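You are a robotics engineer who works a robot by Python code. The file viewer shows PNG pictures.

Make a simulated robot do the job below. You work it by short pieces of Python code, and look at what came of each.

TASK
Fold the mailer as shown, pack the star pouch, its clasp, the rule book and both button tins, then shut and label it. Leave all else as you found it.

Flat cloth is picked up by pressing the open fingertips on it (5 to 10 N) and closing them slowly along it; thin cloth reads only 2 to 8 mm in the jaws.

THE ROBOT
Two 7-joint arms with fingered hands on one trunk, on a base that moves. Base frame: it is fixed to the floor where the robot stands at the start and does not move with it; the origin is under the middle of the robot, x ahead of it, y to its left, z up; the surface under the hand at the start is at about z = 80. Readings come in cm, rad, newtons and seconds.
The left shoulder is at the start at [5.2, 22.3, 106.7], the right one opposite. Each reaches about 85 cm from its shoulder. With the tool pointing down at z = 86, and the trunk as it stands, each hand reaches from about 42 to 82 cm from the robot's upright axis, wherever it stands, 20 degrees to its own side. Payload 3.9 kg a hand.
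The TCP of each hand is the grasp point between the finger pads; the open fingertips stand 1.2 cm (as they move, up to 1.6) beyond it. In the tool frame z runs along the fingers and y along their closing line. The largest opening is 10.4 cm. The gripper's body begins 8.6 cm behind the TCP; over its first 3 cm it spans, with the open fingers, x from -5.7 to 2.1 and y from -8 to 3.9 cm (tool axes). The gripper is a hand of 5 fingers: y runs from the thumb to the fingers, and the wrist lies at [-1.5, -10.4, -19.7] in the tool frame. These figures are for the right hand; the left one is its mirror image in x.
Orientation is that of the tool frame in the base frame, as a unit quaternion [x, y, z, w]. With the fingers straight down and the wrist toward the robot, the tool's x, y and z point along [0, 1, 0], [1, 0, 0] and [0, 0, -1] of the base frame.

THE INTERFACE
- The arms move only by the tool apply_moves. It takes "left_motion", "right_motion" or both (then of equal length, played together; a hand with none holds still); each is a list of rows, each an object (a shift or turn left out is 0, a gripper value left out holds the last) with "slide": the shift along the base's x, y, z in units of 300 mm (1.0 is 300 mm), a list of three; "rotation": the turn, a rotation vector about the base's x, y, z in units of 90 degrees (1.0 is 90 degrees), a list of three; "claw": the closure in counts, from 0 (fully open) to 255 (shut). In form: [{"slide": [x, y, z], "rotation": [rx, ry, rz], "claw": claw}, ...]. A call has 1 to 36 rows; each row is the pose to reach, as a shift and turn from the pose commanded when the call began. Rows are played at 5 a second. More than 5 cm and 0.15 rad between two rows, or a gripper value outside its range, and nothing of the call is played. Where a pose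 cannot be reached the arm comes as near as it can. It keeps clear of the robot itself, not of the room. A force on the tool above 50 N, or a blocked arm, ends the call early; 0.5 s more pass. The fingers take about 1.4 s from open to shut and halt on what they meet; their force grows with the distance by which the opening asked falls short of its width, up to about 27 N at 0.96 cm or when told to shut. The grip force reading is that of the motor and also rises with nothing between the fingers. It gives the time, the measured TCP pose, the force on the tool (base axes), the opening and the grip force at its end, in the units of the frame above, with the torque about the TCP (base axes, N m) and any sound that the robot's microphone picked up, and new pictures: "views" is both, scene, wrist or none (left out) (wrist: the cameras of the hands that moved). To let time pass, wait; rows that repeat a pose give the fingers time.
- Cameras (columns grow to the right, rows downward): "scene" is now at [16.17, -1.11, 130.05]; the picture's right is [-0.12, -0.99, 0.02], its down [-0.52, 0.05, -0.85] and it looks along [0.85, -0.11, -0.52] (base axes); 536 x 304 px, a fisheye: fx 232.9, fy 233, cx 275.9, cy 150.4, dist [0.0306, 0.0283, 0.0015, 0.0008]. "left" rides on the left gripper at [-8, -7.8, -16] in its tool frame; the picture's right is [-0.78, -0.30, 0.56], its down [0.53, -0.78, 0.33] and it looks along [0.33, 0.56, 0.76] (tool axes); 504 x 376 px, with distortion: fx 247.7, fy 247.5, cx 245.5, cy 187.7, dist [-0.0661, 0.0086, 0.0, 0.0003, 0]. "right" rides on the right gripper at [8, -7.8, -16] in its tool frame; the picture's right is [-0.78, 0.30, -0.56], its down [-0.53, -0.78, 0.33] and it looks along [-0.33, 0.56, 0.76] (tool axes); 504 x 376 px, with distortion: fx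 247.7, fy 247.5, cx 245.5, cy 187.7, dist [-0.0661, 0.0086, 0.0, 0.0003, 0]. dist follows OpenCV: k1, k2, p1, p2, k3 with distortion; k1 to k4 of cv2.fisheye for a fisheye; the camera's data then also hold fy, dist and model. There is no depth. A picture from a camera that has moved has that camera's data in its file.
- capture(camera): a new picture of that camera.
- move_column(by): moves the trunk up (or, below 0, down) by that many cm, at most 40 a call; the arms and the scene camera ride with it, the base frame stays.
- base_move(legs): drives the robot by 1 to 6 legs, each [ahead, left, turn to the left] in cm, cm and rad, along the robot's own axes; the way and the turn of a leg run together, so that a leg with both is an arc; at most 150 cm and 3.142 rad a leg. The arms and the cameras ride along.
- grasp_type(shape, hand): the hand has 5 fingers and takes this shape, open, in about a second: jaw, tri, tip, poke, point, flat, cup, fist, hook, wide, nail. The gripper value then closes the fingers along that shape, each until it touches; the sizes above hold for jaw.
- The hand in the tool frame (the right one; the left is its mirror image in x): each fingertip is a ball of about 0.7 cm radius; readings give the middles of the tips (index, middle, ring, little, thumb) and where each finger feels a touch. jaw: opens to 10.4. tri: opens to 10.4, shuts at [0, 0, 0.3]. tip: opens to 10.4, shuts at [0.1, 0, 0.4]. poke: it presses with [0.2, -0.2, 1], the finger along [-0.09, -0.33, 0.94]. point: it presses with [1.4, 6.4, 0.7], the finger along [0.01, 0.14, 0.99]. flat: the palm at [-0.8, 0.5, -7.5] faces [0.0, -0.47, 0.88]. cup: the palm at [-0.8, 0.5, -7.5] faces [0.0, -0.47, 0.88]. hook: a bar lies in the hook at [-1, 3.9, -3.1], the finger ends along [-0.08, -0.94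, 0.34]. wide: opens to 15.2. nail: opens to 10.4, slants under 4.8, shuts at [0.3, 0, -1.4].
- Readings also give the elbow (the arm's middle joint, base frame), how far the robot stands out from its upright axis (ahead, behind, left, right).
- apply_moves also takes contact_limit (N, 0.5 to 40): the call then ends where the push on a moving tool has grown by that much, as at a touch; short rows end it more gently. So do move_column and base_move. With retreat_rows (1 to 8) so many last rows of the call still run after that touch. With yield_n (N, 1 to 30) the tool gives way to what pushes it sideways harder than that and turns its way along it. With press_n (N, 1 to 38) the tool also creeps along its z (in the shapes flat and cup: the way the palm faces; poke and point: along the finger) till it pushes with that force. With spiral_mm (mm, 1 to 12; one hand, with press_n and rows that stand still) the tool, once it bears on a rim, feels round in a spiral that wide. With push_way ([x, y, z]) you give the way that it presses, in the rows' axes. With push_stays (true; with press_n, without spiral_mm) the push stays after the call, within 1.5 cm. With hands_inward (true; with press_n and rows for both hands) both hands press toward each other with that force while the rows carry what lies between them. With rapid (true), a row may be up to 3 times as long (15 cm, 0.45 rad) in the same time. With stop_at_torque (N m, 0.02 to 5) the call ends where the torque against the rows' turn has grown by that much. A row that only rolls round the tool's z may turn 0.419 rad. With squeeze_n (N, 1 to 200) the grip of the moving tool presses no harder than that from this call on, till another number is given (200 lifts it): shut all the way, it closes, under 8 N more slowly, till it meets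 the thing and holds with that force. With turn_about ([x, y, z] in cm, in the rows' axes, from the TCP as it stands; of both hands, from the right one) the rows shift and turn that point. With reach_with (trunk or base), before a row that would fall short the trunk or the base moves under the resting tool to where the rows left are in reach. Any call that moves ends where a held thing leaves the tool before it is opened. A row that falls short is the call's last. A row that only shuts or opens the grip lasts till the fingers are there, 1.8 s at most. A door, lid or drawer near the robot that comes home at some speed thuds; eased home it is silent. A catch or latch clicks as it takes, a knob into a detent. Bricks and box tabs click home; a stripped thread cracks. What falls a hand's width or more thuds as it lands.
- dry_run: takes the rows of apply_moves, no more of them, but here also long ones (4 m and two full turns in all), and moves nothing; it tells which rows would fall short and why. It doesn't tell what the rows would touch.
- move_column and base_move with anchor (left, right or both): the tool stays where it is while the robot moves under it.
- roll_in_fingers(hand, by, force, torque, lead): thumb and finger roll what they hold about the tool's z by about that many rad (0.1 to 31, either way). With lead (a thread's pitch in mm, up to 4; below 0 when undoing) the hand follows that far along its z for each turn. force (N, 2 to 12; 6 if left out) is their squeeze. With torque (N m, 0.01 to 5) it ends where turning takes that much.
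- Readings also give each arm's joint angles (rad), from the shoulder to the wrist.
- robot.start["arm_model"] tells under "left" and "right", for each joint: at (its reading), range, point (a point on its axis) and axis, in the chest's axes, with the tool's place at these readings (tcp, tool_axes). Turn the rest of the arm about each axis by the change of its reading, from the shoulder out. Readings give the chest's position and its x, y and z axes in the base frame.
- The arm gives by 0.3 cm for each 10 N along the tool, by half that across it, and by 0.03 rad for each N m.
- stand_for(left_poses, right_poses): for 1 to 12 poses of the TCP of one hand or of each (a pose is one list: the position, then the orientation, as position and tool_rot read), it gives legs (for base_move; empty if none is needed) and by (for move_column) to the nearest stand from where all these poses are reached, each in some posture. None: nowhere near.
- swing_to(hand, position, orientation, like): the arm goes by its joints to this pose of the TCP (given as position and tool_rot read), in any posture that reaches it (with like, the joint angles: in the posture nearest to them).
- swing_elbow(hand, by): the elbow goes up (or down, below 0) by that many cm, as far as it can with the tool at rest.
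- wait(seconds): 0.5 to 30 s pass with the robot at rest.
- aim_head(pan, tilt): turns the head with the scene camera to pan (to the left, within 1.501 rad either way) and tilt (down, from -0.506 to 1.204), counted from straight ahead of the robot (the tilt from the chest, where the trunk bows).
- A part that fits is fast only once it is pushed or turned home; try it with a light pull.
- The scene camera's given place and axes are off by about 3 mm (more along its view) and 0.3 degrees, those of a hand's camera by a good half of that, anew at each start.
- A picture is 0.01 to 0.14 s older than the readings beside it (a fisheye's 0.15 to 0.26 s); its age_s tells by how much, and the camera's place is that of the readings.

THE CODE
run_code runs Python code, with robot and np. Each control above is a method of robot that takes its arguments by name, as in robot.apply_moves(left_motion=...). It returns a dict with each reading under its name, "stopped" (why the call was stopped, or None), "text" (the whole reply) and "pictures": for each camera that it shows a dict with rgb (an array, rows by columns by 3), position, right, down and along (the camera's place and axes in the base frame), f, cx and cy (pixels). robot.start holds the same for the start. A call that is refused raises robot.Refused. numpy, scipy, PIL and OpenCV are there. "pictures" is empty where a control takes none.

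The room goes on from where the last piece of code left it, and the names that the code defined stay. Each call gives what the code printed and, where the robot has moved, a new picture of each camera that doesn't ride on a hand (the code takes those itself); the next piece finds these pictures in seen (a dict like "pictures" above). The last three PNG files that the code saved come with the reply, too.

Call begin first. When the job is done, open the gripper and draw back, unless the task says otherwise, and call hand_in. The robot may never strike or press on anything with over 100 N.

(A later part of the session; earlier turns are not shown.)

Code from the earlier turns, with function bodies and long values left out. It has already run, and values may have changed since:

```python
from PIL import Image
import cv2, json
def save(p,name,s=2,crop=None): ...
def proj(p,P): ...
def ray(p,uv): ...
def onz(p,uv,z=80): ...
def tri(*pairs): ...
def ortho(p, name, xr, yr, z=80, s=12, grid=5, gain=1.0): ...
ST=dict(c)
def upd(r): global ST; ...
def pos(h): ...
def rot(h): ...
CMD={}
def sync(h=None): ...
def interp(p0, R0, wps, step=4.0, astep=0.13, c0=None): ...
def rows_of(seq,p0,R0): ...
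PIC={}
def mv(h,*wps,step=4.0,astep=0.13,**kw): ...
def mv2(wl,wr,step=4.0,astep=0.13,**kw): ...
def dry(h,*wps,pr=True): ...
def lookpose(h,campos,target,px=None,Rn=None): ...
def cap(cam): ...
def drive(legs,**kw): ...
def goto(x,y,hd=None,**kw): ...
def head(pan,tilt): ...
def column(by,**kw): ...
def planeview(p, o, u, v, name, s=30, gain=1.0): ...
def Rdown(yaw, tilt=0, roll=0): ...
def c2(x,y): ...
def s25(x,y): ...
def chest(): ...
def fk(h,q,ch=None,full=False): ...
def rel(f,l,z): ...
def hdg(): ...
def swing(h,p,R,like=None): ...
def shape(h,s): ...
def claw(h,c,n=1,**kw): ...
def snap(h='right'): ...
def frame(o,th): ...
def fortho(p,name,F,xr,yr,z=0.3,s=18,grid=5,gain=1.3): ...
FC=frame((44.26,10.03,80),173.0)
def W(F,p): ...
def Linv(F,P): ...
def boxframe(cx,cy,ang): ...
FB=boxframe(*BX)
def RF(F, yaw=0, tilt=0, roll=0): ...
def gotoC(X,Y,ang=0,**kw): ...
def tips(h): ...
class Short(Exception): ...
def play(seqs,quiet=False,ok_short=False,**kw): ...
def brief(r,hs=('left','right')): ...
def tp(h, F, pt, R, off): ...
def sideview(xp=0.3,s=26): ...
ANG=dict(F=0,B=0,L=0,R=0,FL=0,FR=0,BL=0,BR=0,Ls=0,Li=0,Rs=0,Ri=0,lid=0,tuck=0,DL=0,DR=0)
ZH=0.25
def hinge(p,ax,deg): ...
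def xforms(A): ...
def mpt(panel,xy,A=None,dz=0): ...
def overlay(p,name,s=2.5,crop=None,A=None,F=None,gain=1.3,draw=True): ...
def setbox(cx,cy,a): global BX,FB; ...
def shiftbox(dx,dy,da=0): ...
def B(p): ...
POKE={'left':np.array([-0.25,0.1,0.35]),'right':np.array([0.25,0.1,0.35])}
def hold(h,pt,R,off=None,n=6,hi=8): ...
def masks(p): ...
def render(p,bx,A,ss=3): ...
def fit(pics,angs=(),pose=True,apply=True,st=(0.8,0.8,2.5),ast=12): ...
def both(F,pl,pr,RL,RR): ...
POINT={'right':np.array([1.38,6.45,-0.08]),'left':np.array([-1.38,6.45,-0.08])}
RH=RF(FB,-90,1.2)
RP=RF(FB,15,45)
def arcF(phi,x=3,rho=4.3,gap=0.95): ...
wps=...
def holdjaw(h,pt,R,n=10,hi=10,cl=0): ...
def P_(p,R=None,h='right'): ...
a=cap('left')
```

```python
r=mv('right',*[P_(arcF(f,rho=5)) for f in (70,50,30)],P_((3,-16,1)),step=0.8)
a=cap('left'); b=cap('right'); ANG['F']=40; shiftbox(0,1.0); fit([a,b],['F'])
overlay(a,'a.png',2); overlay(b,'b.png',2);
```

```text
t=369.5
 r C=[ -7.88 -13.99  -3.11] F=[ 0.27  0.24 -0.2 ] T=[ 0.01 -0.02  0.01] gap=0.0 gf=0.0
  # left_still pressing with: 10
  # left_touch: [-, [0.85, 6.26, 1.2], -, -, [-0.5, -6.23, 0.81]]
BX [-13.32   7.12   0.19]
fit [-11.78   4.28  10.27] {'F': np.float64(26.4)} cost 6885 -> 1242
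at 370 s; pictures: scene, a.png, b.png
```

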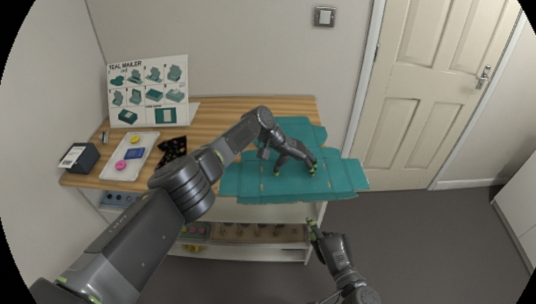

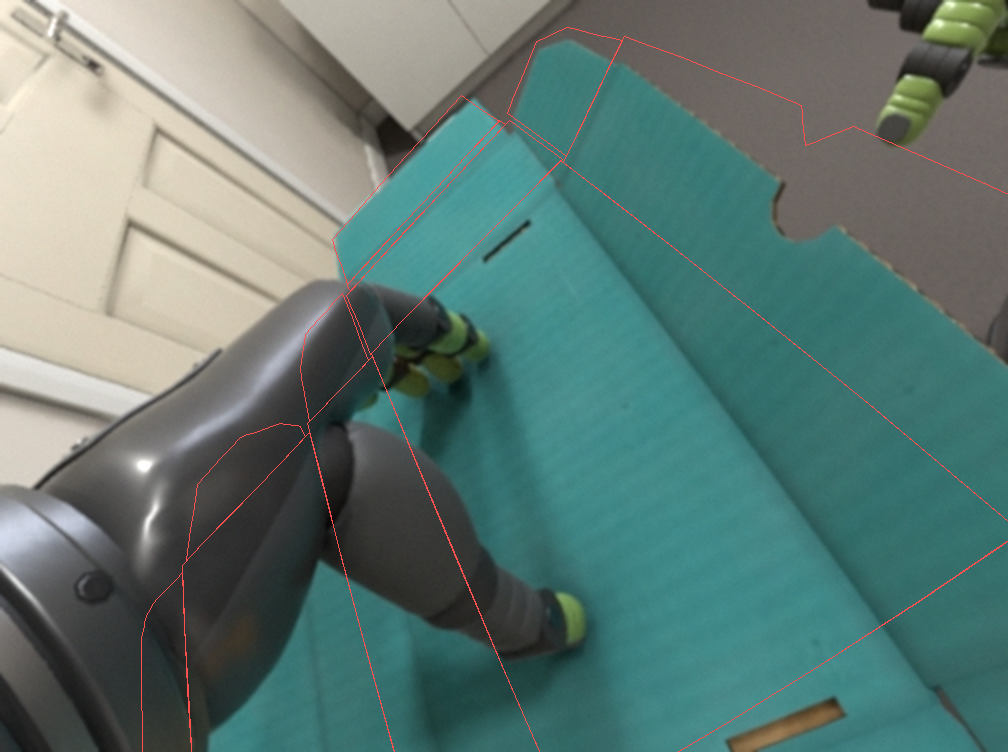

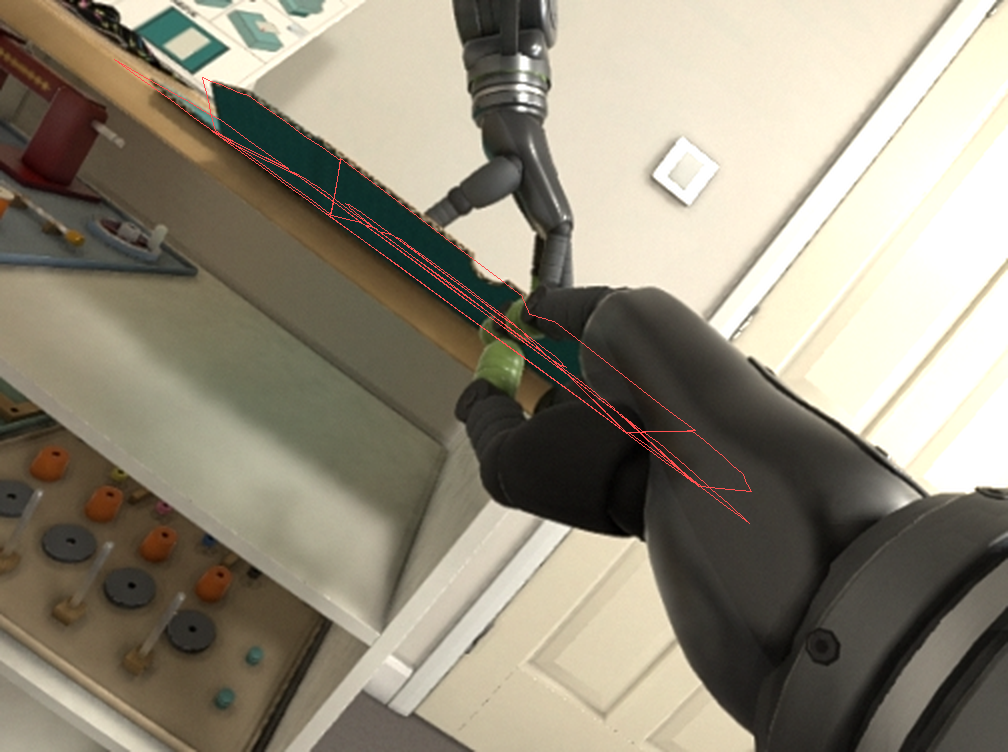

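```python
def armballs():
    out=[]
    for h in('left','right'):
        P,R=pos(h),rot(h); sx=1 if h=='right' else -1
        T=lambda v:P+R.apply(np.array([v[0]*sx,v[1],v[2]],float))
        el=np.array(ST[h+'_elbow']); wr=T((-1.5,-10.4,-19.7))
        segs=[(el,wr,5.5),(wr,T((-1.5,-5,-12)),4.5),(T((-1.5,-5,-12)),T((-1.5,1.5,-7.5)),4.2),(wr,T((8,-7.8,-16)),2.8)]
        tp_=tips(h)
        for i,x in enumerate((0.8,-1,-2.8,-4.3)):
            k=T((x,2.7,-8)); m=(k+tp_[i])/2+R.apply([0,1.5,0.8]); segs+=[(k,m,1.5),(m,tp_[i],1.4)]
        k=T((0.8,-2.7,-9)); m=T((0.8,-3.8,-4.5)); segs+=[(k,m,2.0),(m,tp_[4],1.9)]
        for a_,b_,r_ in segs:
            for t in np.linspace(0,1,max(2,int(np.linalg.norm(a_-b_)/1.2))): out.append((a_+(b_-a_)*t,r_))
    return out
RAYS={}
def robotmask(p):
    H,Wd=p['rgb'].shape[:2]; key=(H,Wd)
    if key not in RAYS:
        q=dict(p); q['right'],q['down'],q['along']=np.eye(3); uu,vv=np.meshgrid(np.arange(0,Wd,2),np.arange(0,H,2)); RAYS[key]=ray(q,np.c_[uu.ravel(),vv.ravel()]).reshape(uu.shape+(3,))
    D=RAYS[key]; M=np.array([p['right'],p['down'],p['along']]); m=np.zeros(D.shape[:2],bool)
    for c,r_ in p['balls']:
        v=M@(c-p['position']); d=np.linalg.norm(v)
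        if d>r_+1.5: m|=(D@(v/d))>np.sqrt(1-(r_/d)**2)
    return cv2.resize(m.astype(np.uint8),(Wd,H),interpolation=cv2.INTER_NEAREST)>0
def cap(cam):
    p=robot.capture(camera=cam)['pictures'][cam]; p['balls']=armballs(); PIC[cam]=p; return p
def masks(p):
    im=cv2.GaussianBlur(p['rgb'],(3,3),0.7).astype(float); r,g,b=im[...,0],im[...,1],im[...,2]
    teal=(g>r*1.35+3)&(b>r*1.25+3)&(g>22)
    lum=im.mean(-1)
    bright=(((r>g*1.1)&(g>b*1.2)&(lum>55))|((lum>135)&(b>0.75*g)))
    bg=(~teal)&(bright|~robotmask(p))
    return teal,bg
def showmask(p,name):
    t,b=masks(p); im=np.zeros(p['rgb'].shape,np.uint8); im[t]=(0,200,200); im[b]=(200,150,50); Image.fromarray(np.hstack([im,p['rgb']])).save(name)
a=cap('left'); b=cap('right'); setbox(-13.3,7.1,0.2); ANG['F']=40; ANG['R']=-3; fit([a,b],['F'])
overlay(a,'a.png',2); overlay(b,'b.png',2); showmask(a,'c.png')
```

```text
fit [-12.17   6.93   2.88] {'F': np.float64(26.2)} cost 7959 -> 3046
at 372 s; pictures: a.png, b.png, c.png
```

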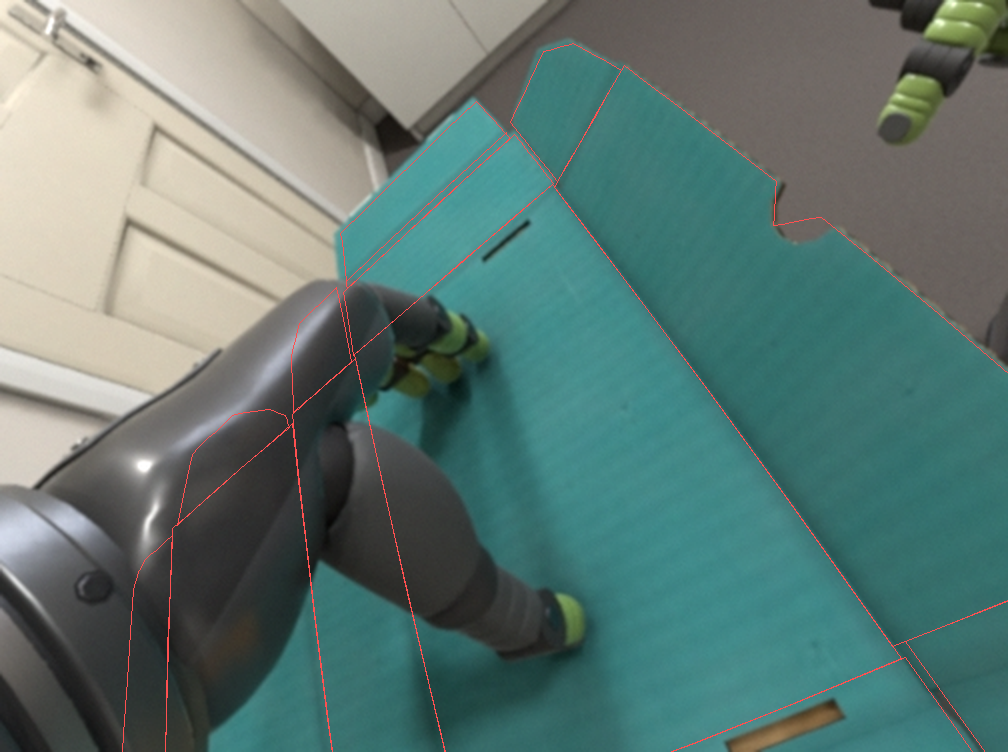

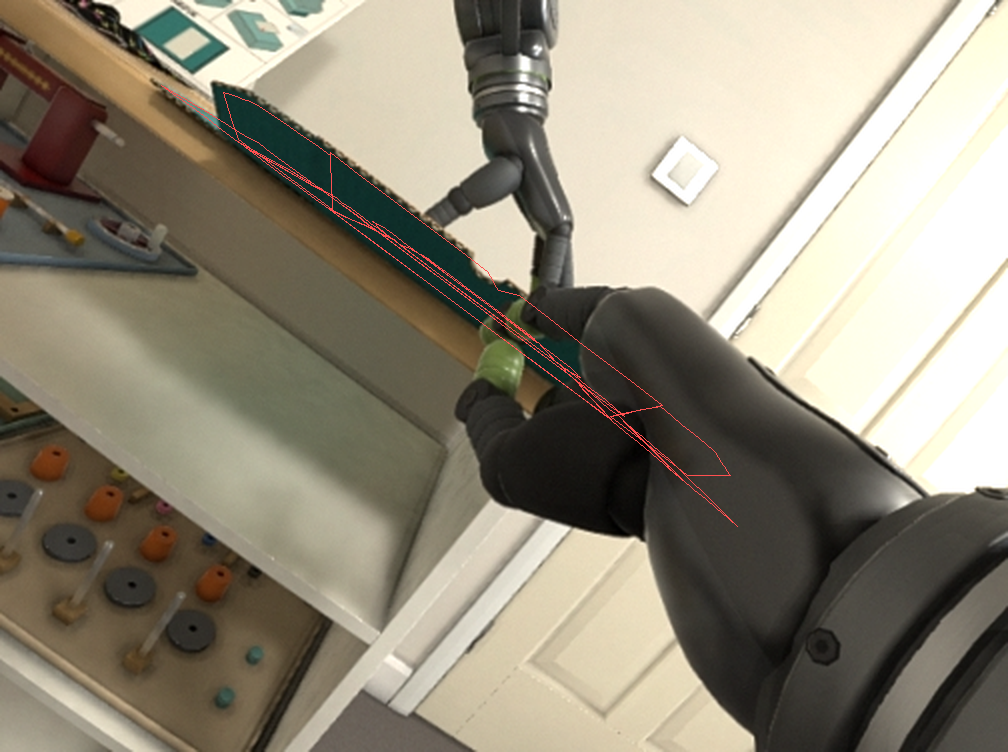

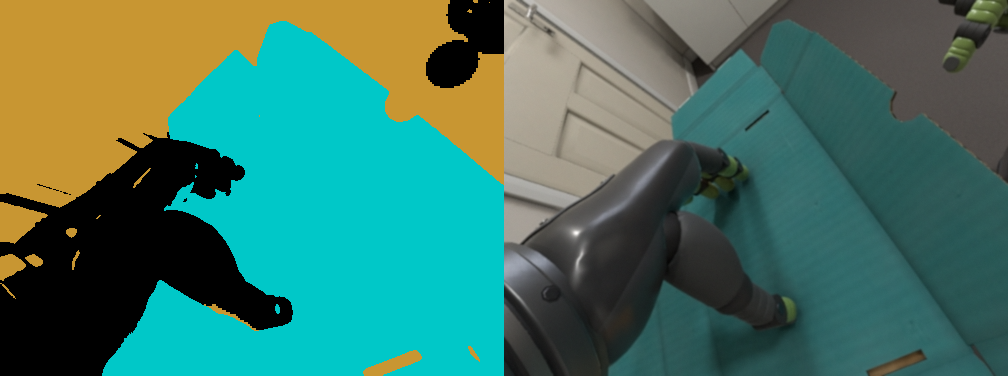

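```python
setbox(-12.8,7.0,2.6)
mv('left',(pos('left')+[0,0,3],None),quiet=True)
RH=RF(FB,-90,1.5); RP=RF(FB,12,45)
holdjaw('left',(0,-1.5),RH,n=20,hi=4.5,cl=20)
a=cap('left'); b=cap('right'); fit([a,b,cap('scene')],['F'])
r=mv('right',P_(arcF(15,2.5,6.5)),*[P_(arcF(f,2.5,4.9)) for f in (25,35,45,60,75,90)],(None,None,None,4),step=0.6)
print(B(tips('right')[0]))
ANG['F']=88; a=cap('left'); overlay(a,'a.png',2); overlay(cap('right'),'b.png',2);
```

```text
t=379.3
 l C=[-12.69   5.33   1.33] F=[-3.32 -1.72 20.9 ] T=[ 0.06 -0.26 -0.04] gap=9.25 gf=0.0
  # left_mean force: [2.77, 1.33, 16.79]
  # left_still pressing with: 20
  # left_touch: [-, [0.95, 5.7, 1.14], -, -, [-0.32, -6.19, 0.82]]
  # right_mean force: [0.03, 0.03, 0.32]
fit [-12.56   7.07   2.94] {'F': np.float64(28.1)} cost 3990 -> 3225
t=384.9
 r C=[-7.24 -5.41  1.13] F=[ 0.19 -3.2   0.4 ] T=[0.16 0.02 0.09] gap=0.0 gf=0.1
  # left_mean force: [1.97, -0.69, 19.63]
  # left_still pressing with: 20
  # left_touch: [-, [0.83, 5.66, 1.22], -, -, [-0.29, -6.25, 0.85]]
  # right_mean force: [0.09, 3.39, -1.91]
  # right_touch: [[1.37, 7.38, 0.21], -, -, -, -]
[ 2.29 -8.49  6.13]
at 385 s; pictures: scene, a.png, b.png
```

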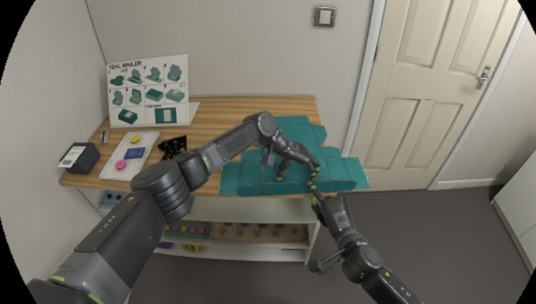

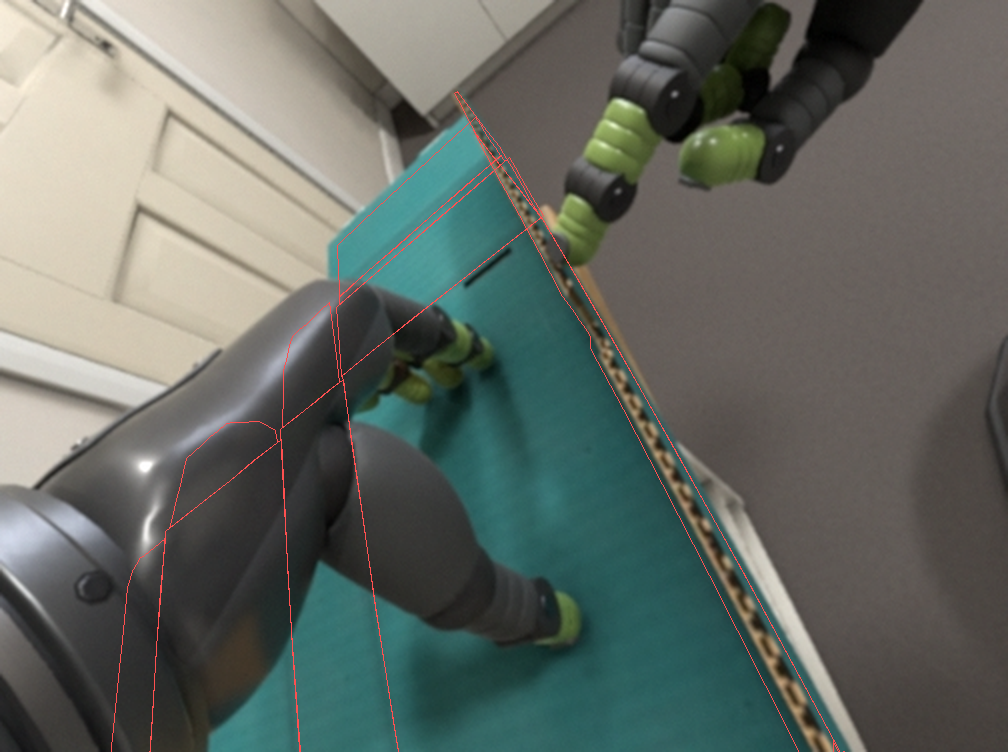

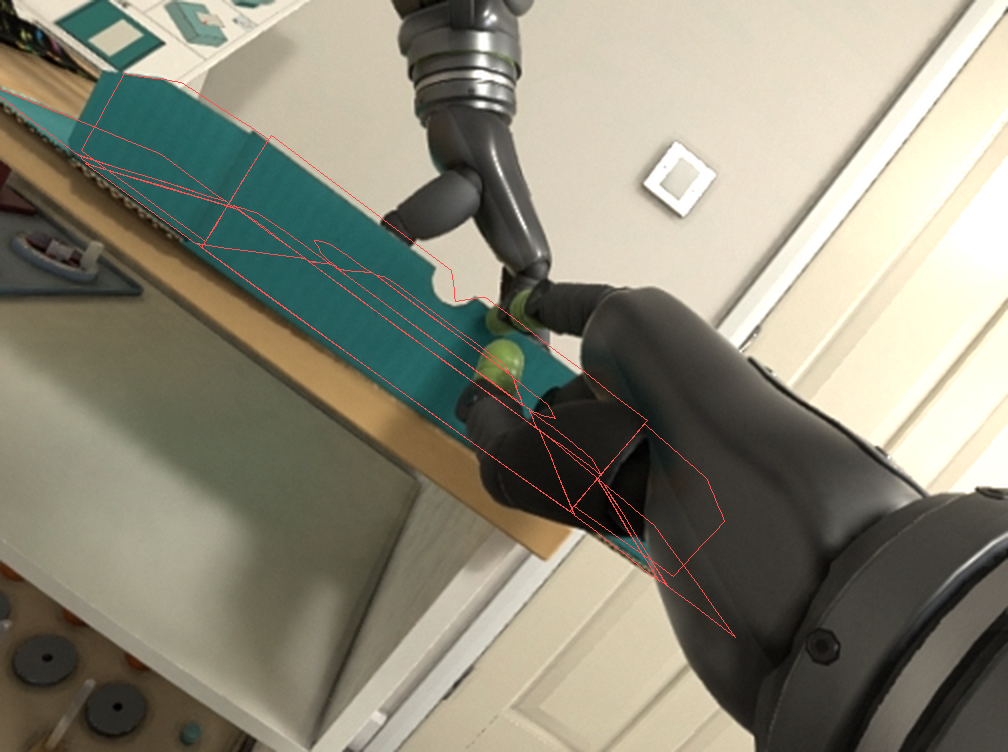

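```python
def free(h):
    return ('%s_touch'%h not in ST['text']) and ('%s_still'%h not in ST['text']) and np.linalg.norm(ST[h+'_contact_force'])<2.2
def mv(h,*wps,step=4.0,astep=0.13,**kw):
    if free(h): sync(h)
    return play({h:interp(*CMD[h],wps,step,astep)},**kw)
def mv2(wl,wr,step=4.0,astep=0.13,**kw):
    for h in('left','right'):
        if free(h): sync(h)
    return play({'left':interp(*CMD['left'],wl,step,astep),'right':interp(*CMD['right'],wr,step,astep)},**kw)
print(B(CMD['right'][0]),B(pos('right')),ST['right_fingertips'][0],ST['chest position'])
dz=np.array([0,0,-1.0])
r=mv('right',*[P_(np.array(arcF(f,2.5,4.7))+dz) for f in (90,100,110,120)],(None,None,None,3),step=0.5)
t=B(tips('right')[0]); print(t)
a=cap('left'); b=cap('right'); ANG['F']=120; fit([a,b,cap('scene')],['F'])
overlay(a,'a.png',2); overlay(b,'b.png',2);
```

```text
[  4.76 -12.48   0.53] [  4.67 -12.74   1.13] [1.44, 6.83, -0.16] [70.48, 61.1, 115.77]
t=387.9
 r C=[-7.44 -3.03 -0.02] F=[-1.   -5.77  2.  ] T=[0.24 0.03 0.19] gap=9.6 gf=0.2
  # left_mean force: [1.01, -2.89, 20.58]
  # left_still pressing with: 20
  # left_touch: [-, [0.8, 5.85, 1.01], -, -, [-0.29, -6.2, 0.8]]
  # right_mean force: [0.81, 4.32, 4.54]
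  # right_touch: [[0.9, 4.99, 1.13], -, -, -, -]
[ 2.77 -7.27  2.99]
fit [-13.12   6.92   3.7 ] {'F': np.float64(119.9)} cost 5812 -> 4596
at 388 s; pictures: scene, a.png, b.png
```

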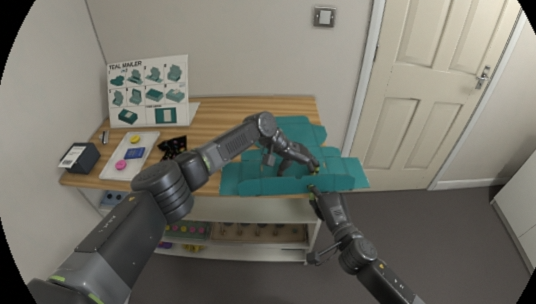

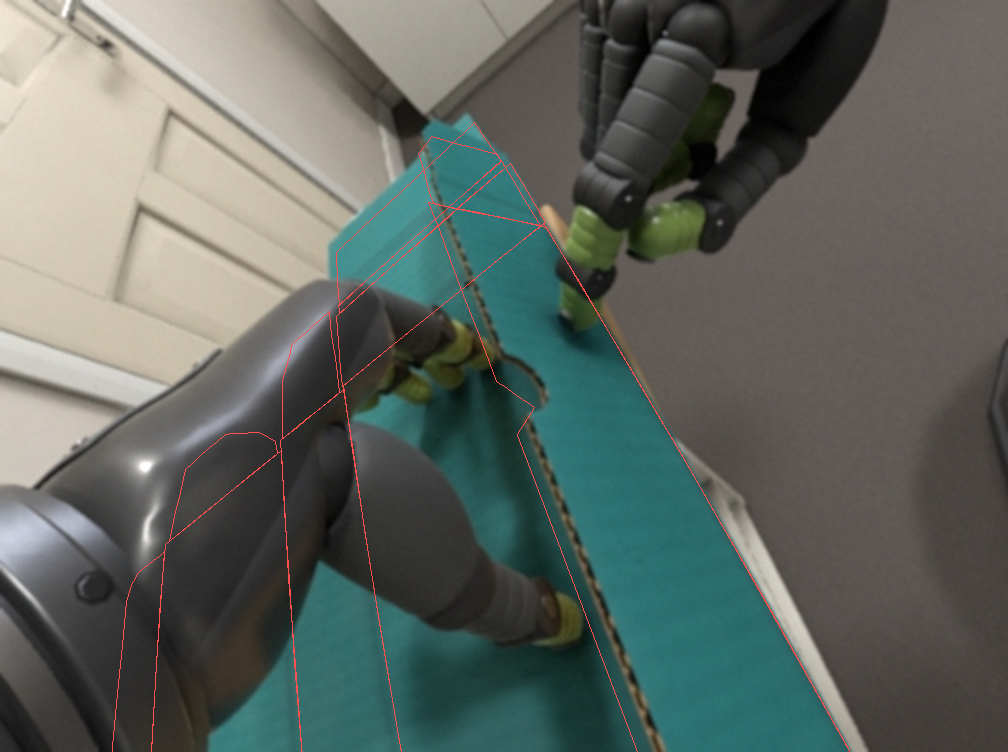

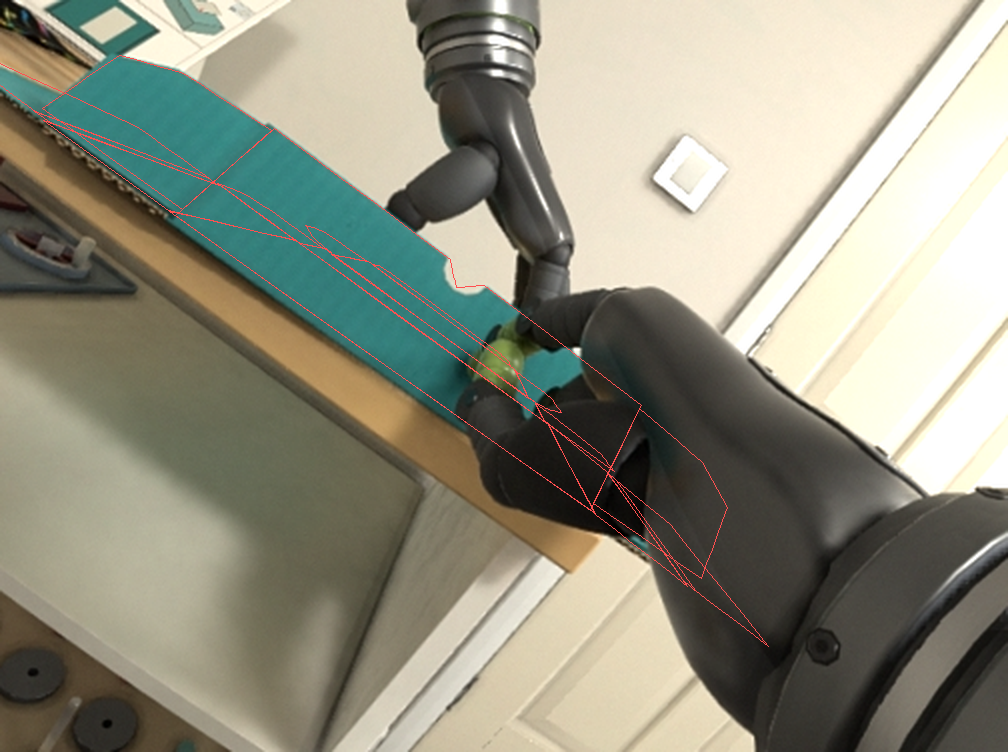

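```python
r=mv('right',P_((2.5,-8,4.3)),P_((2.5,-13,5)),step=0.8,quiet=True)
upd(robot.wait(seconds=2))
a=cap('left'); b=cap('right'); ANG['F']=85; fit([a,b,cap('scene')],['F'])
overlay(a,'a.png',2); overlay(b,'b.png',2);
```

```text
fit [-13.31   6.62   4.15] {'F': np.float64(113.9)} cost 5387 -> 3352
at 394 s; pictures: scene, a.png, b.png
```

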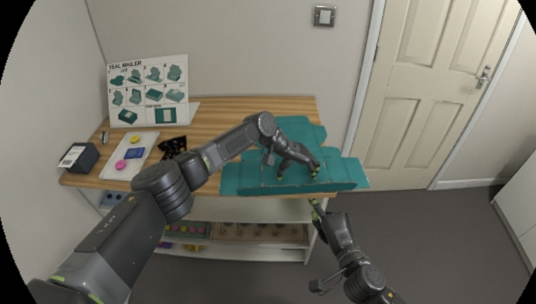

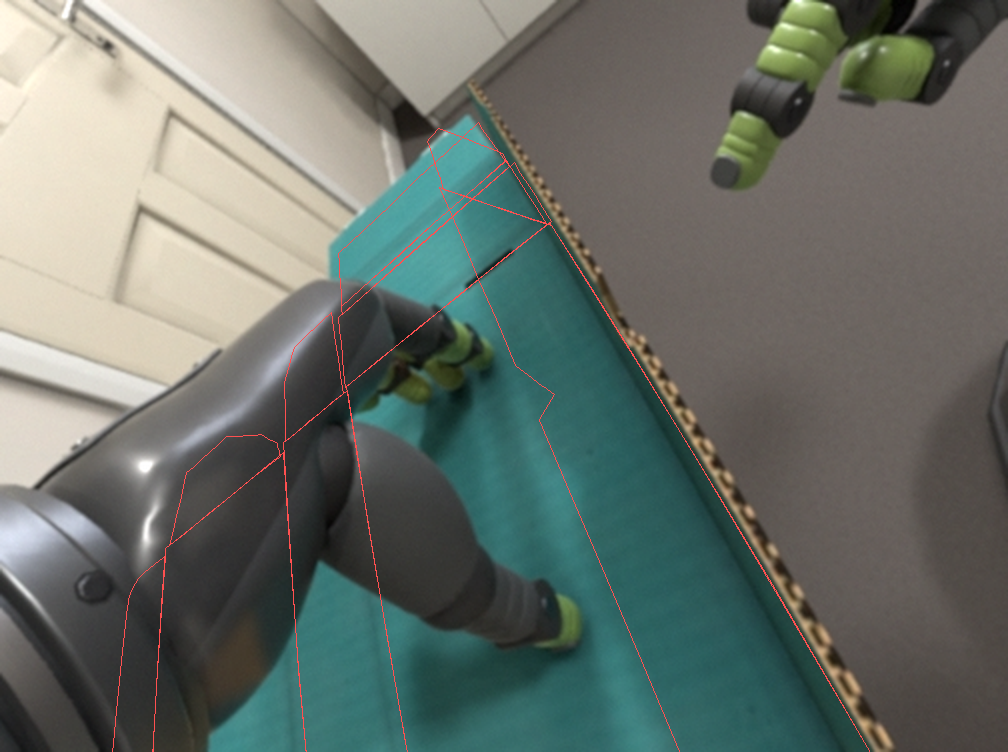

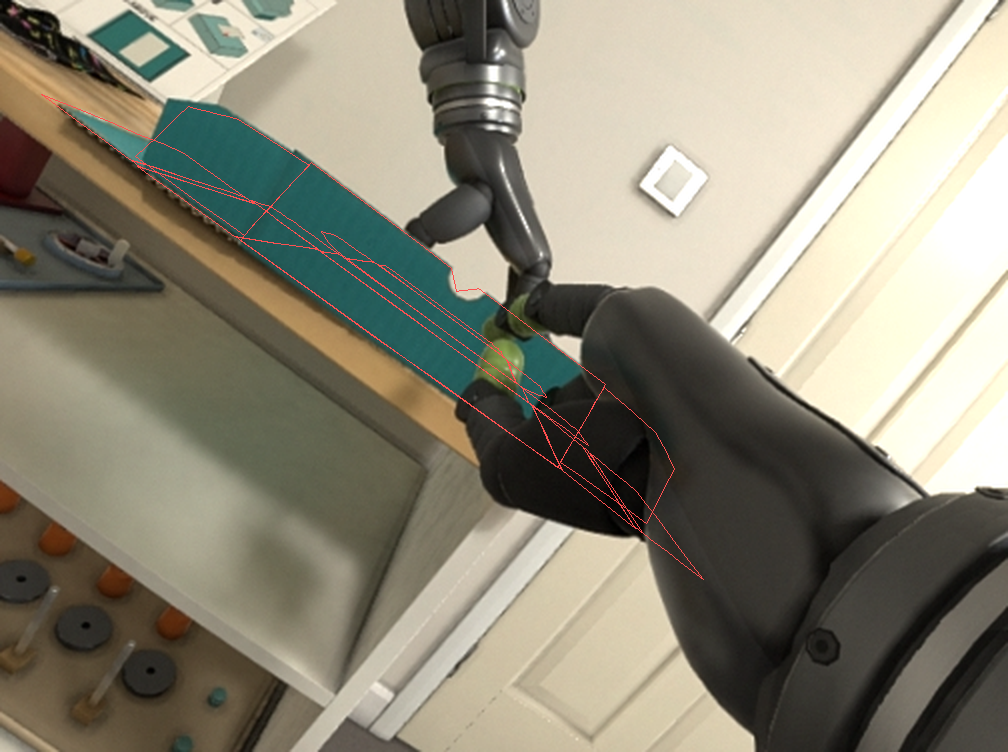

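```python
def edgeang(p,uv,key,panel,seg,rng=(0,180)):
    # angle of crease key for which the panel's segment seg passes through pixel uv
    best=None
    for v in np.arange(rng[0],rng[1],0.5):
        A=dict(ANG); A[key]=v
        T=xforms(A)[panel]; Q=np.c_[np.linspace(seg[0],seg[1],200),np.full(200,ZH),np.ones(200)]@T.T
        d=np.linalg.norm(proj(p,W(FB,Q[:,:3]))-np.array(uv),axis=1).min()
        if best is None or d<best[0]: best=(d,v)
    return best
setbox(-13.0,6.95,3.4)
print(edgeang(a,(740/2,510/2),'F','F',((-11,-13.5),(11,-13.5))),edgeang(a,(570/2,235/2),'F','F',((-11,-13.5),(11,-13.5))))
r=mv('right',*[P_(np.array(arcF(f,3,4.9))) for f in (78,90,100,110,120,128,134)],(None,None,None,3),step=0.5)
print(B(tips('right')[0]))
a=cap('left'); b=cap('right'); ANG['F']=125
overlay(a,'a.png',2); overlay(b,'b.png',2);
```

```text
(np.float64(0.4206778444848221), np.float64(78.5)) (np.float64(0.3633415742774093), np.float64(79.0))
t=399.0
 r C=[-7.17 -1.53  0.1 ] F=[ 0.13 -3.51  1.  ] T=[0.27 0.07 0.06] gap=0.01 gf=0.1
  # left_mean force: [-0.03, -1.51, 20.24]
  # left_still pressing with: 20
  # left_touch: [-, [0.83, 5.73, 1.22], -, -, [-0.29, -6.2, 0.82]]
  # right_mean force: [-0.55, 6.13, -0.54]
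  # right_touch: [[1.12, 6.81, 0.52], -, -, -, -]
[ 3.05 -4.75  4.62]
at 399 s; pictures: scene, a.png, b.png
```

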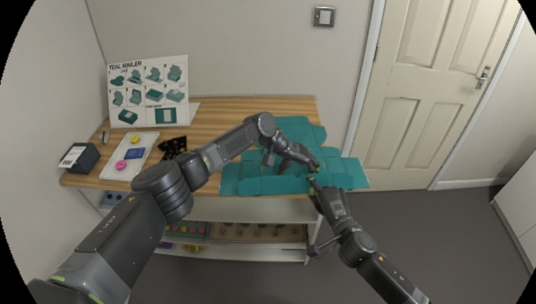

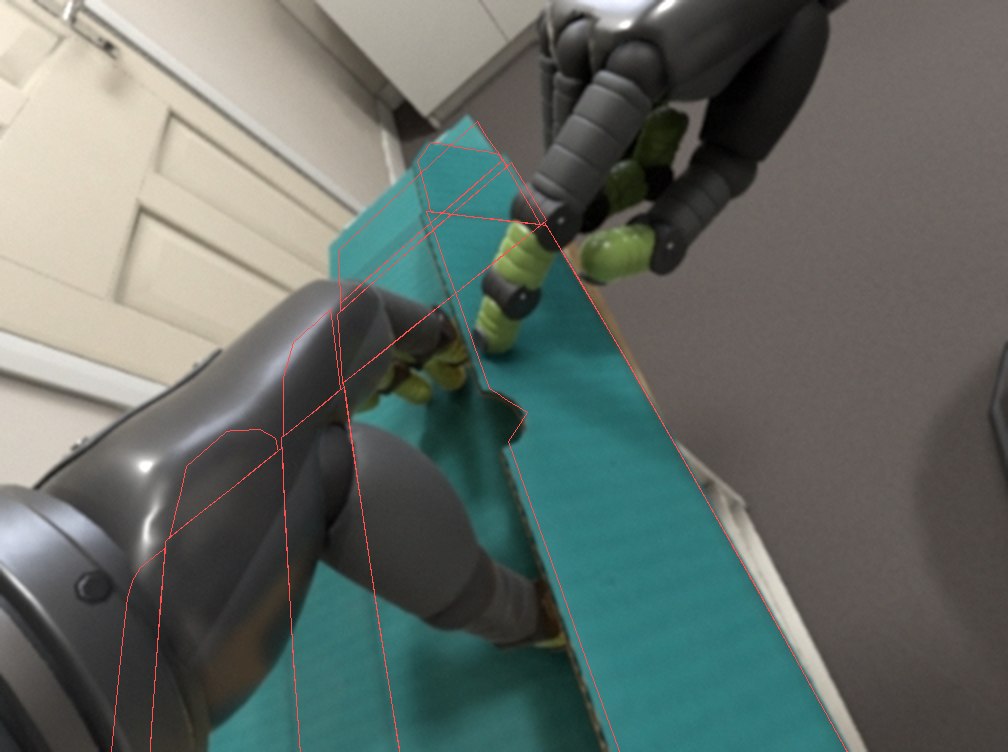

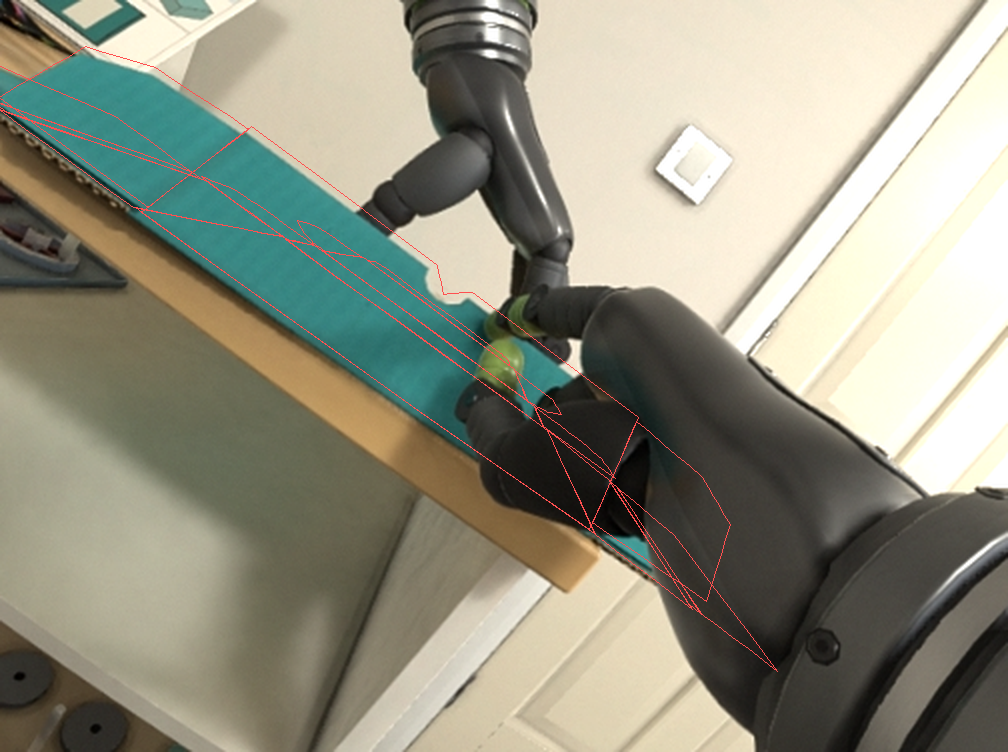

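```python
print(edgeang(a,(570/2,660/2),'F','F',((-11,-13.5),(11,-13.5))))
r=mv('right',P_((3,-8,5)),P_((3,-13,5)),step=0.8,quiet=True)
upd(robot.wait(seconds=2))
a=cap('left'); ANG['F']=90
overlay(a,'a.png',2);
```

```text
(np.float64(0.4911531345605359), np.float64(173.0))
at 404 s; pictures: scene, a.png
```

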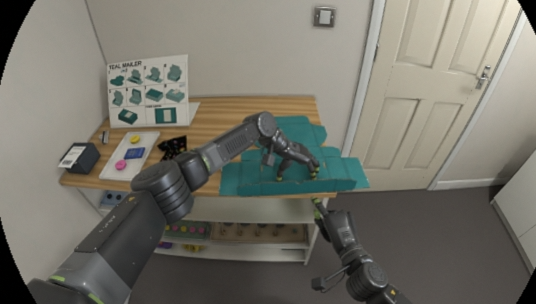

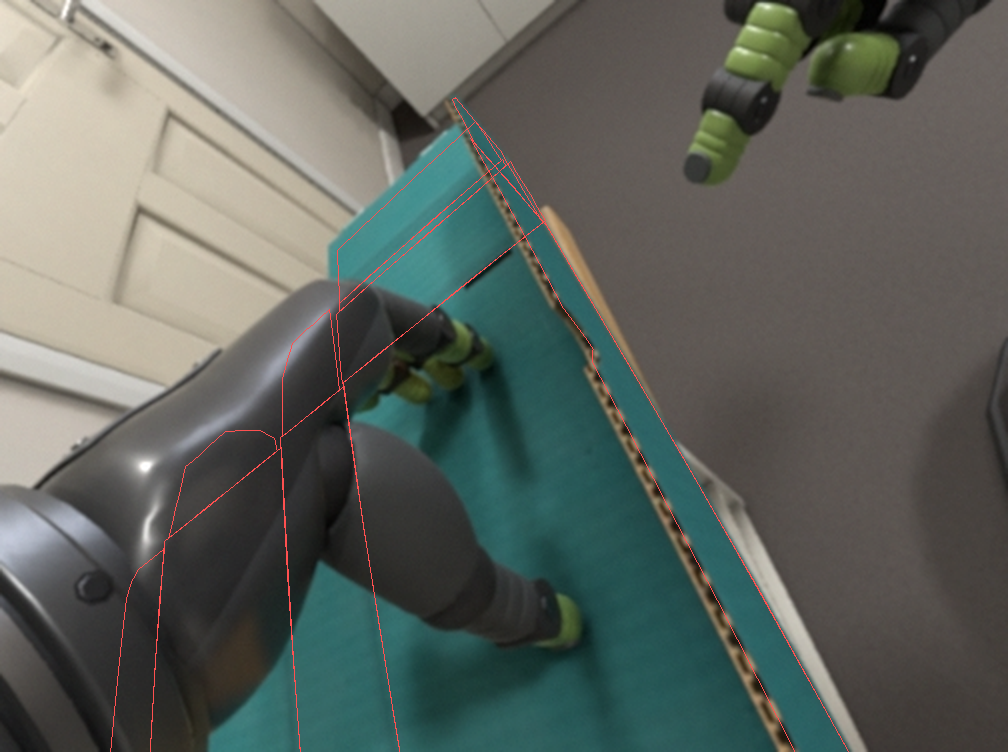

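```python
mv('right',P_((6,-14,12)),(W(FC,(14,0,14)),RF(FC,30,15)),quiet=True)
mv('left',(pos('left')+[0,0,12],None),(W(FC,(-30,3,15)),RF(FC,-40)),quiet=True)
gotoC(-5,-38)
column(-7)
head(0.15,0.75)
a=cap('left'); b=cap('right'); c=cap('scene'); ANG['F']=91; ANG['R']=-4
fit([a,b]); overlay(a,'a.png',2); overlay(b,'b.png',2);
```

```text
base [53.63, 47.35, -1.699] None
col [53.33, 46.64, 108.36] [-20.2, 19.0] None
fit [-12.94   7.23   3.58] {} cost 4131 -> 3737
at 415 s; pictures: scene, a.png, b.png
```

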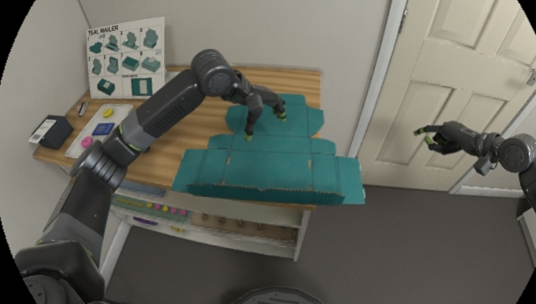

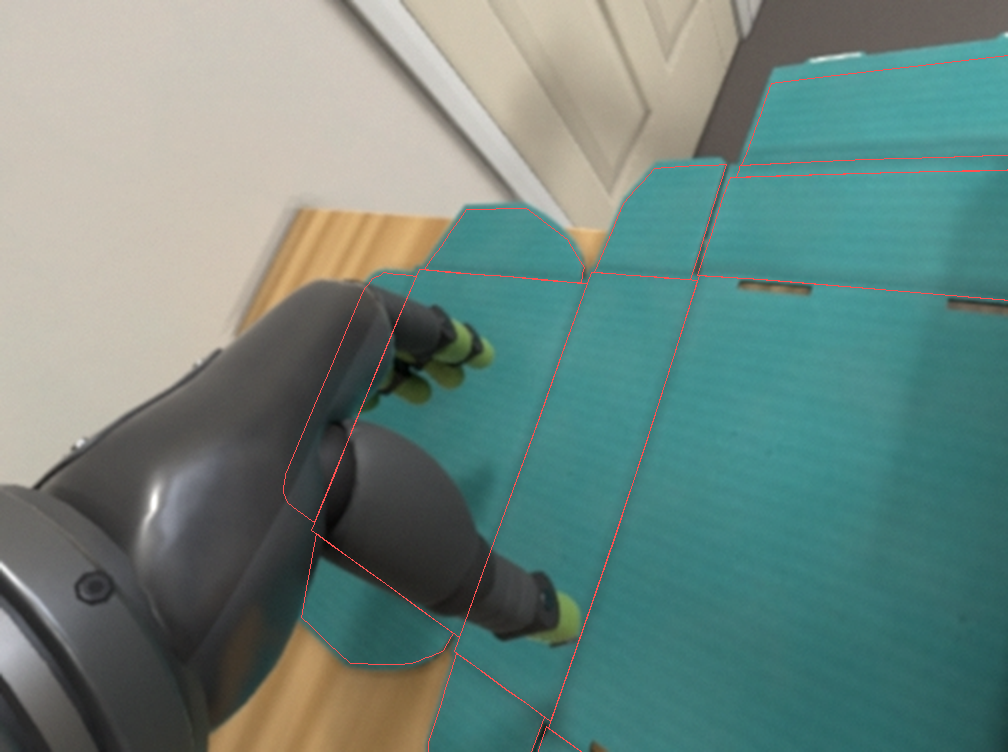

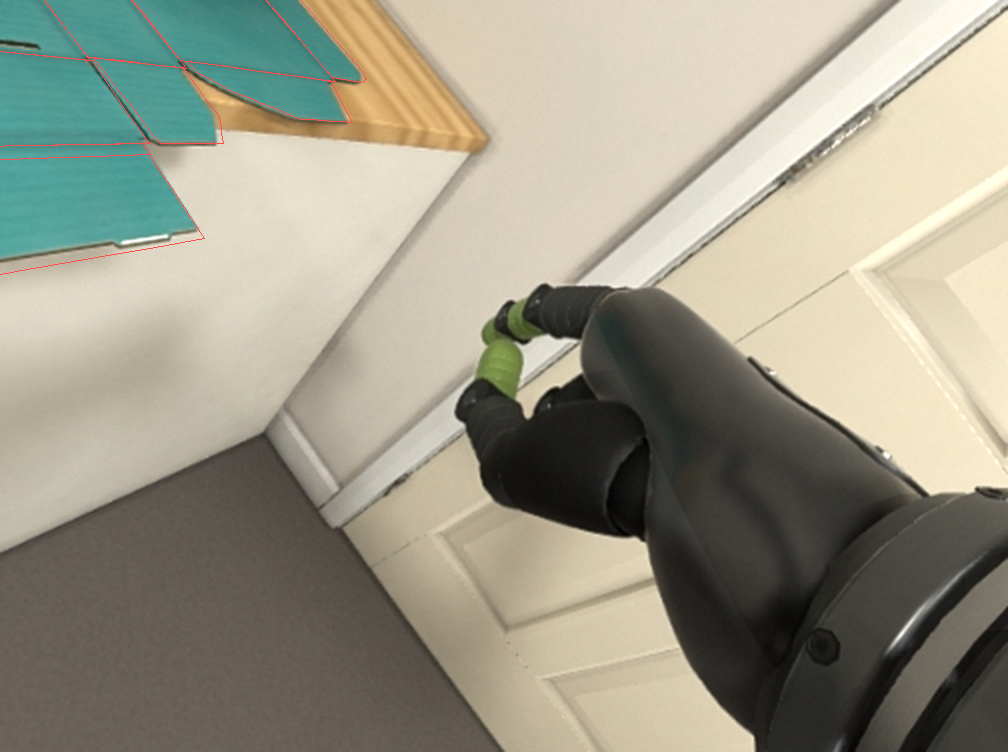

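```python
ANG['R']=0
shape('left','poke'); R=RF(FC,-15); off=POKE['left']
mv('left',tp('left',FB,(-17,23,6),R,off),tp('left',FB,(-17,23,1.6),R,off),quiet=True)
r=mv('left',tp('left',FB,(-17,23,0.2),R,off),step=0.15,contact_limit=2,quiet=True); print(B(tips('left')[0]))
r=mv('left',(pos('left')+FC[1]@[3.7,0,0],None),step=0.4)
mv('left',(pos('left')+FC[1]@[-1,0,1],None),(W(FC,(-26,8,14)),RF(FC,-50)),quiet=True)
shape('left','jaw')
a=cap('left'); b=cap('right'); setbox(-12.3,7.2,-1.5); fit([a,b]); overlay(a,'a.png',2); overlay(b,'b.png',2);
```

```text
left poke [[-0.15, 0.42, 0.52], [0.92, -0.45, -4.2], [2.51, -0.7, -5.28], [3.7, -0.87, -5.53], [-1.05, -0.02, -3.87]] 0.01 [56.72, -8.55, 87.06] None
[-17.05  22.67   0.81]
t=423.4
 l C=[-27.94  29.12   1.02] F=[-0.7  -0.89  1.1 ] T=[ 0.03 -0.03  0.  ] gap=0.01 gf=0.1
  # left_touch: [[-0.63, 0.22, 1.0], -, -, -, -]
left jaw [[-0.58, 5.6, 0.38], [1.08, 5.22, 0.42], [2.75, 5.42, 0.08], [4.32, 4.83, -1.53], [0.02, -5.57, 0.17]] 9.24 [69.0, -1.02, 93.99] None
fit [-11.85   6.46  -0.71] {} cost 6061 -> 4561
at 427 s; pictures: scene, a.png, b.png
```

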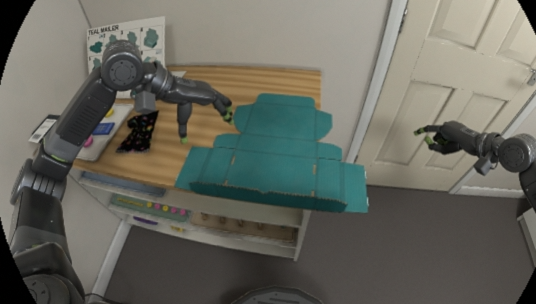

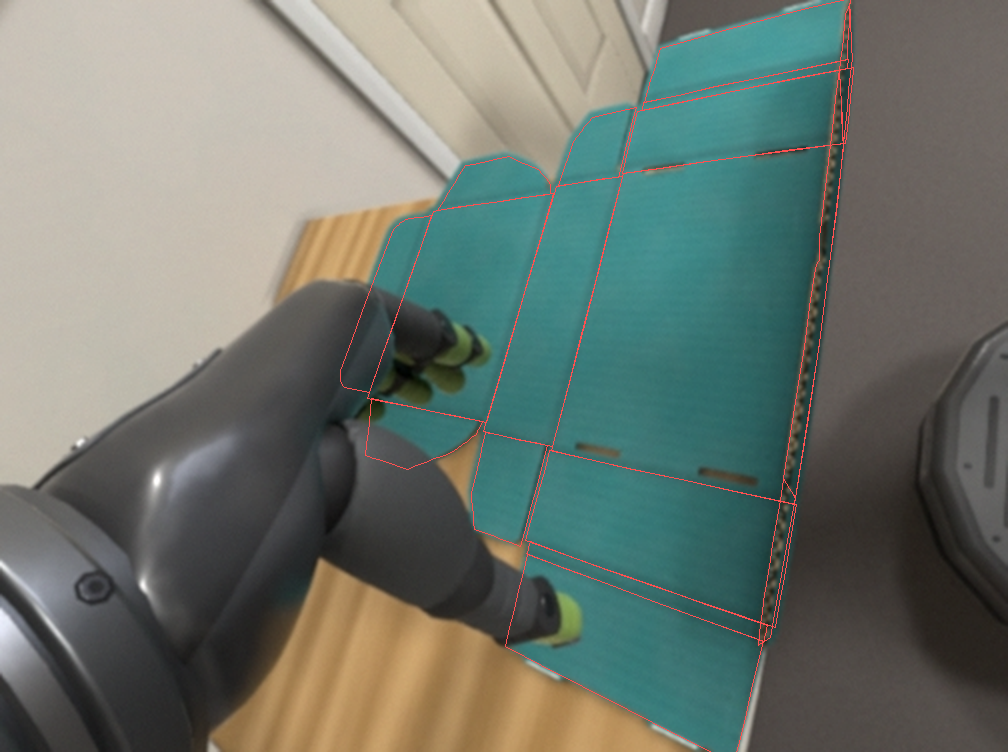

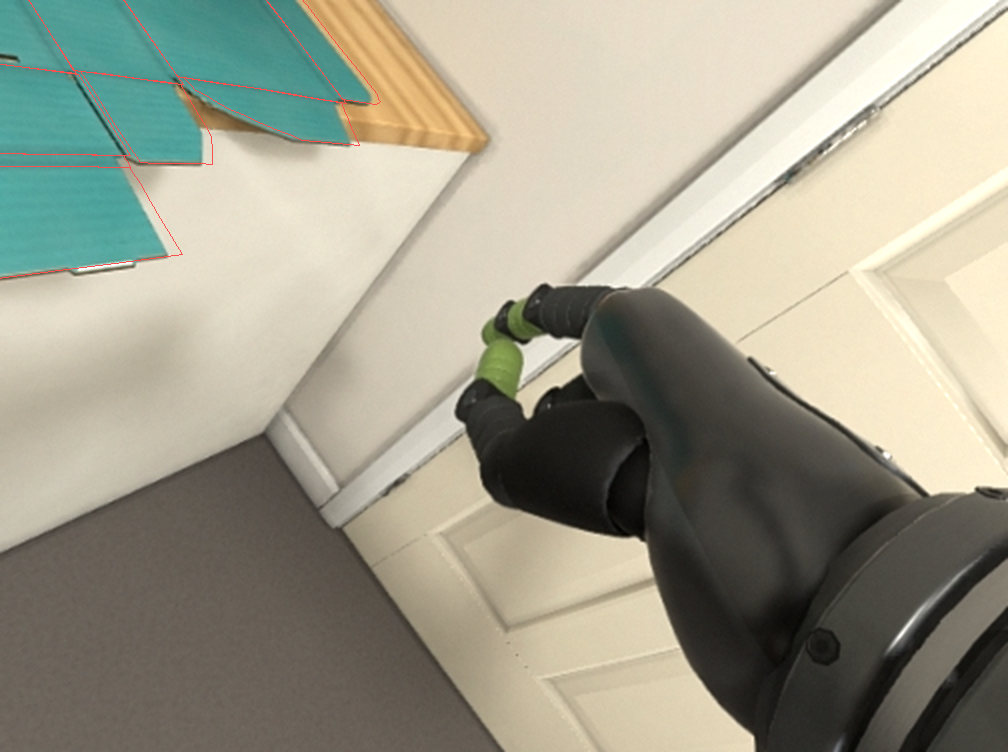

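```python
RH=RF(FB,-90,2,25); RP=RF(FB,80,38)
dry('left',(W(FB,(0.5,-0.5,10)),RH),(W(FB,(0.5,-0.5,1.3)),RH))
def arcB(psi,x,rho,gap=0.9):
    a=np.radians(psi); return (x,7.4+rho*np.cos(a)+gap*np.sin(a),ZH+rho*np.sin(a)-gap*np.cos(a))
w0=[P_((22,21,9)),P_((19,23,-2.6)),P_((13.6,23,-2.0))]
w1=[P_(arcB(3,13.4,15.5)),P_(arcB(8,12.5,15.5))]+[P_(arcB(f,12,15.3)) for f in range(16,100,8)]
dry('right',*w0,*w1);
```

```text
left 3 rows: every row is in reach
left fingertips at the last pose, as now bent (base frame): [[49.1, 3.9, 80.9], [48.7, 2.4, 81.5], [48.5, 1.0, 82.6], [48.8, 0.4, 84.8], [60.6, 1.7, 81.0]]
right 18 rows: right hand would fall short: row 3, 4, 5, 6, 7, 8 (row 3: the arm is stretched; short by 6.2 cm and 0.0 rad; another posture of the arm reaches the last pose; with reach_with the robot looks for a place from which the rows are in reach)
right fingertips at the last pose, as now bent (base frame): [[42.3, -3.0, 95.3], [33.1, -2.3, 95.6], [32.1, -3.7, 95.8], [31.4, -4.7, 96.2], [38.5, -1.2, 95.6]]
at 429 s; pictures: scene
```

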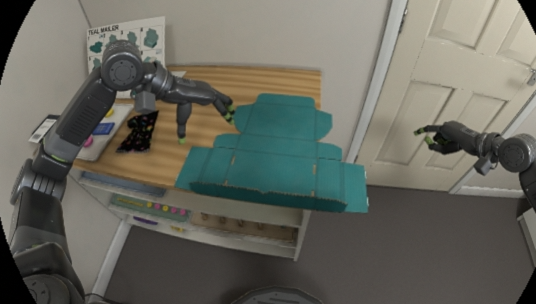

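```python
gotoC(-3,-33)
dry('left',(W(FB,(0.5,-0.5,10)),RH),(W(FB,(0.5,-0.5,1.3)),RH))
R0_=RF(FB,63,40)
w0=[P_((24,19,10),R0_),P_((19,21,-2.6),R0_),P_((13.6,22.5,-2.0),R0_)]
w1=[P_(arcB(3,13.4,15.2),R0_),P_(arcB(8,12.5,15.2),R0_)]+[P_(arcB(f,12,15.2),RF(FB,min(85,63+(f-8)*0.5),40)) for f in range(16,100,8)]
dry('right',*w0,*w1);
```

```text
base [51.4, 42.26, -1.694] None
left 3 rows: every row is in reach
left fingertips at the last pose, as now bent (base frame): [[49.2, 4.0, 81.0], [48.8, 2.5, 81.7], [48.5, 1.2, 82.7], [48.9, 0.5, 85.0], [60.7, 1.8, 81.1]]
right 18 rows: every row is in reach
right fingertips at the last pose, as now bent (base frame): [[42.3, -2.7, 95.4], [33.1, -2.8, 95.3], [32.2, -4.3, 95.5], [31.6, -5.4, 95.9], [38.4, -1.3, 95.5]]
at 432 s; pictures: scene
```

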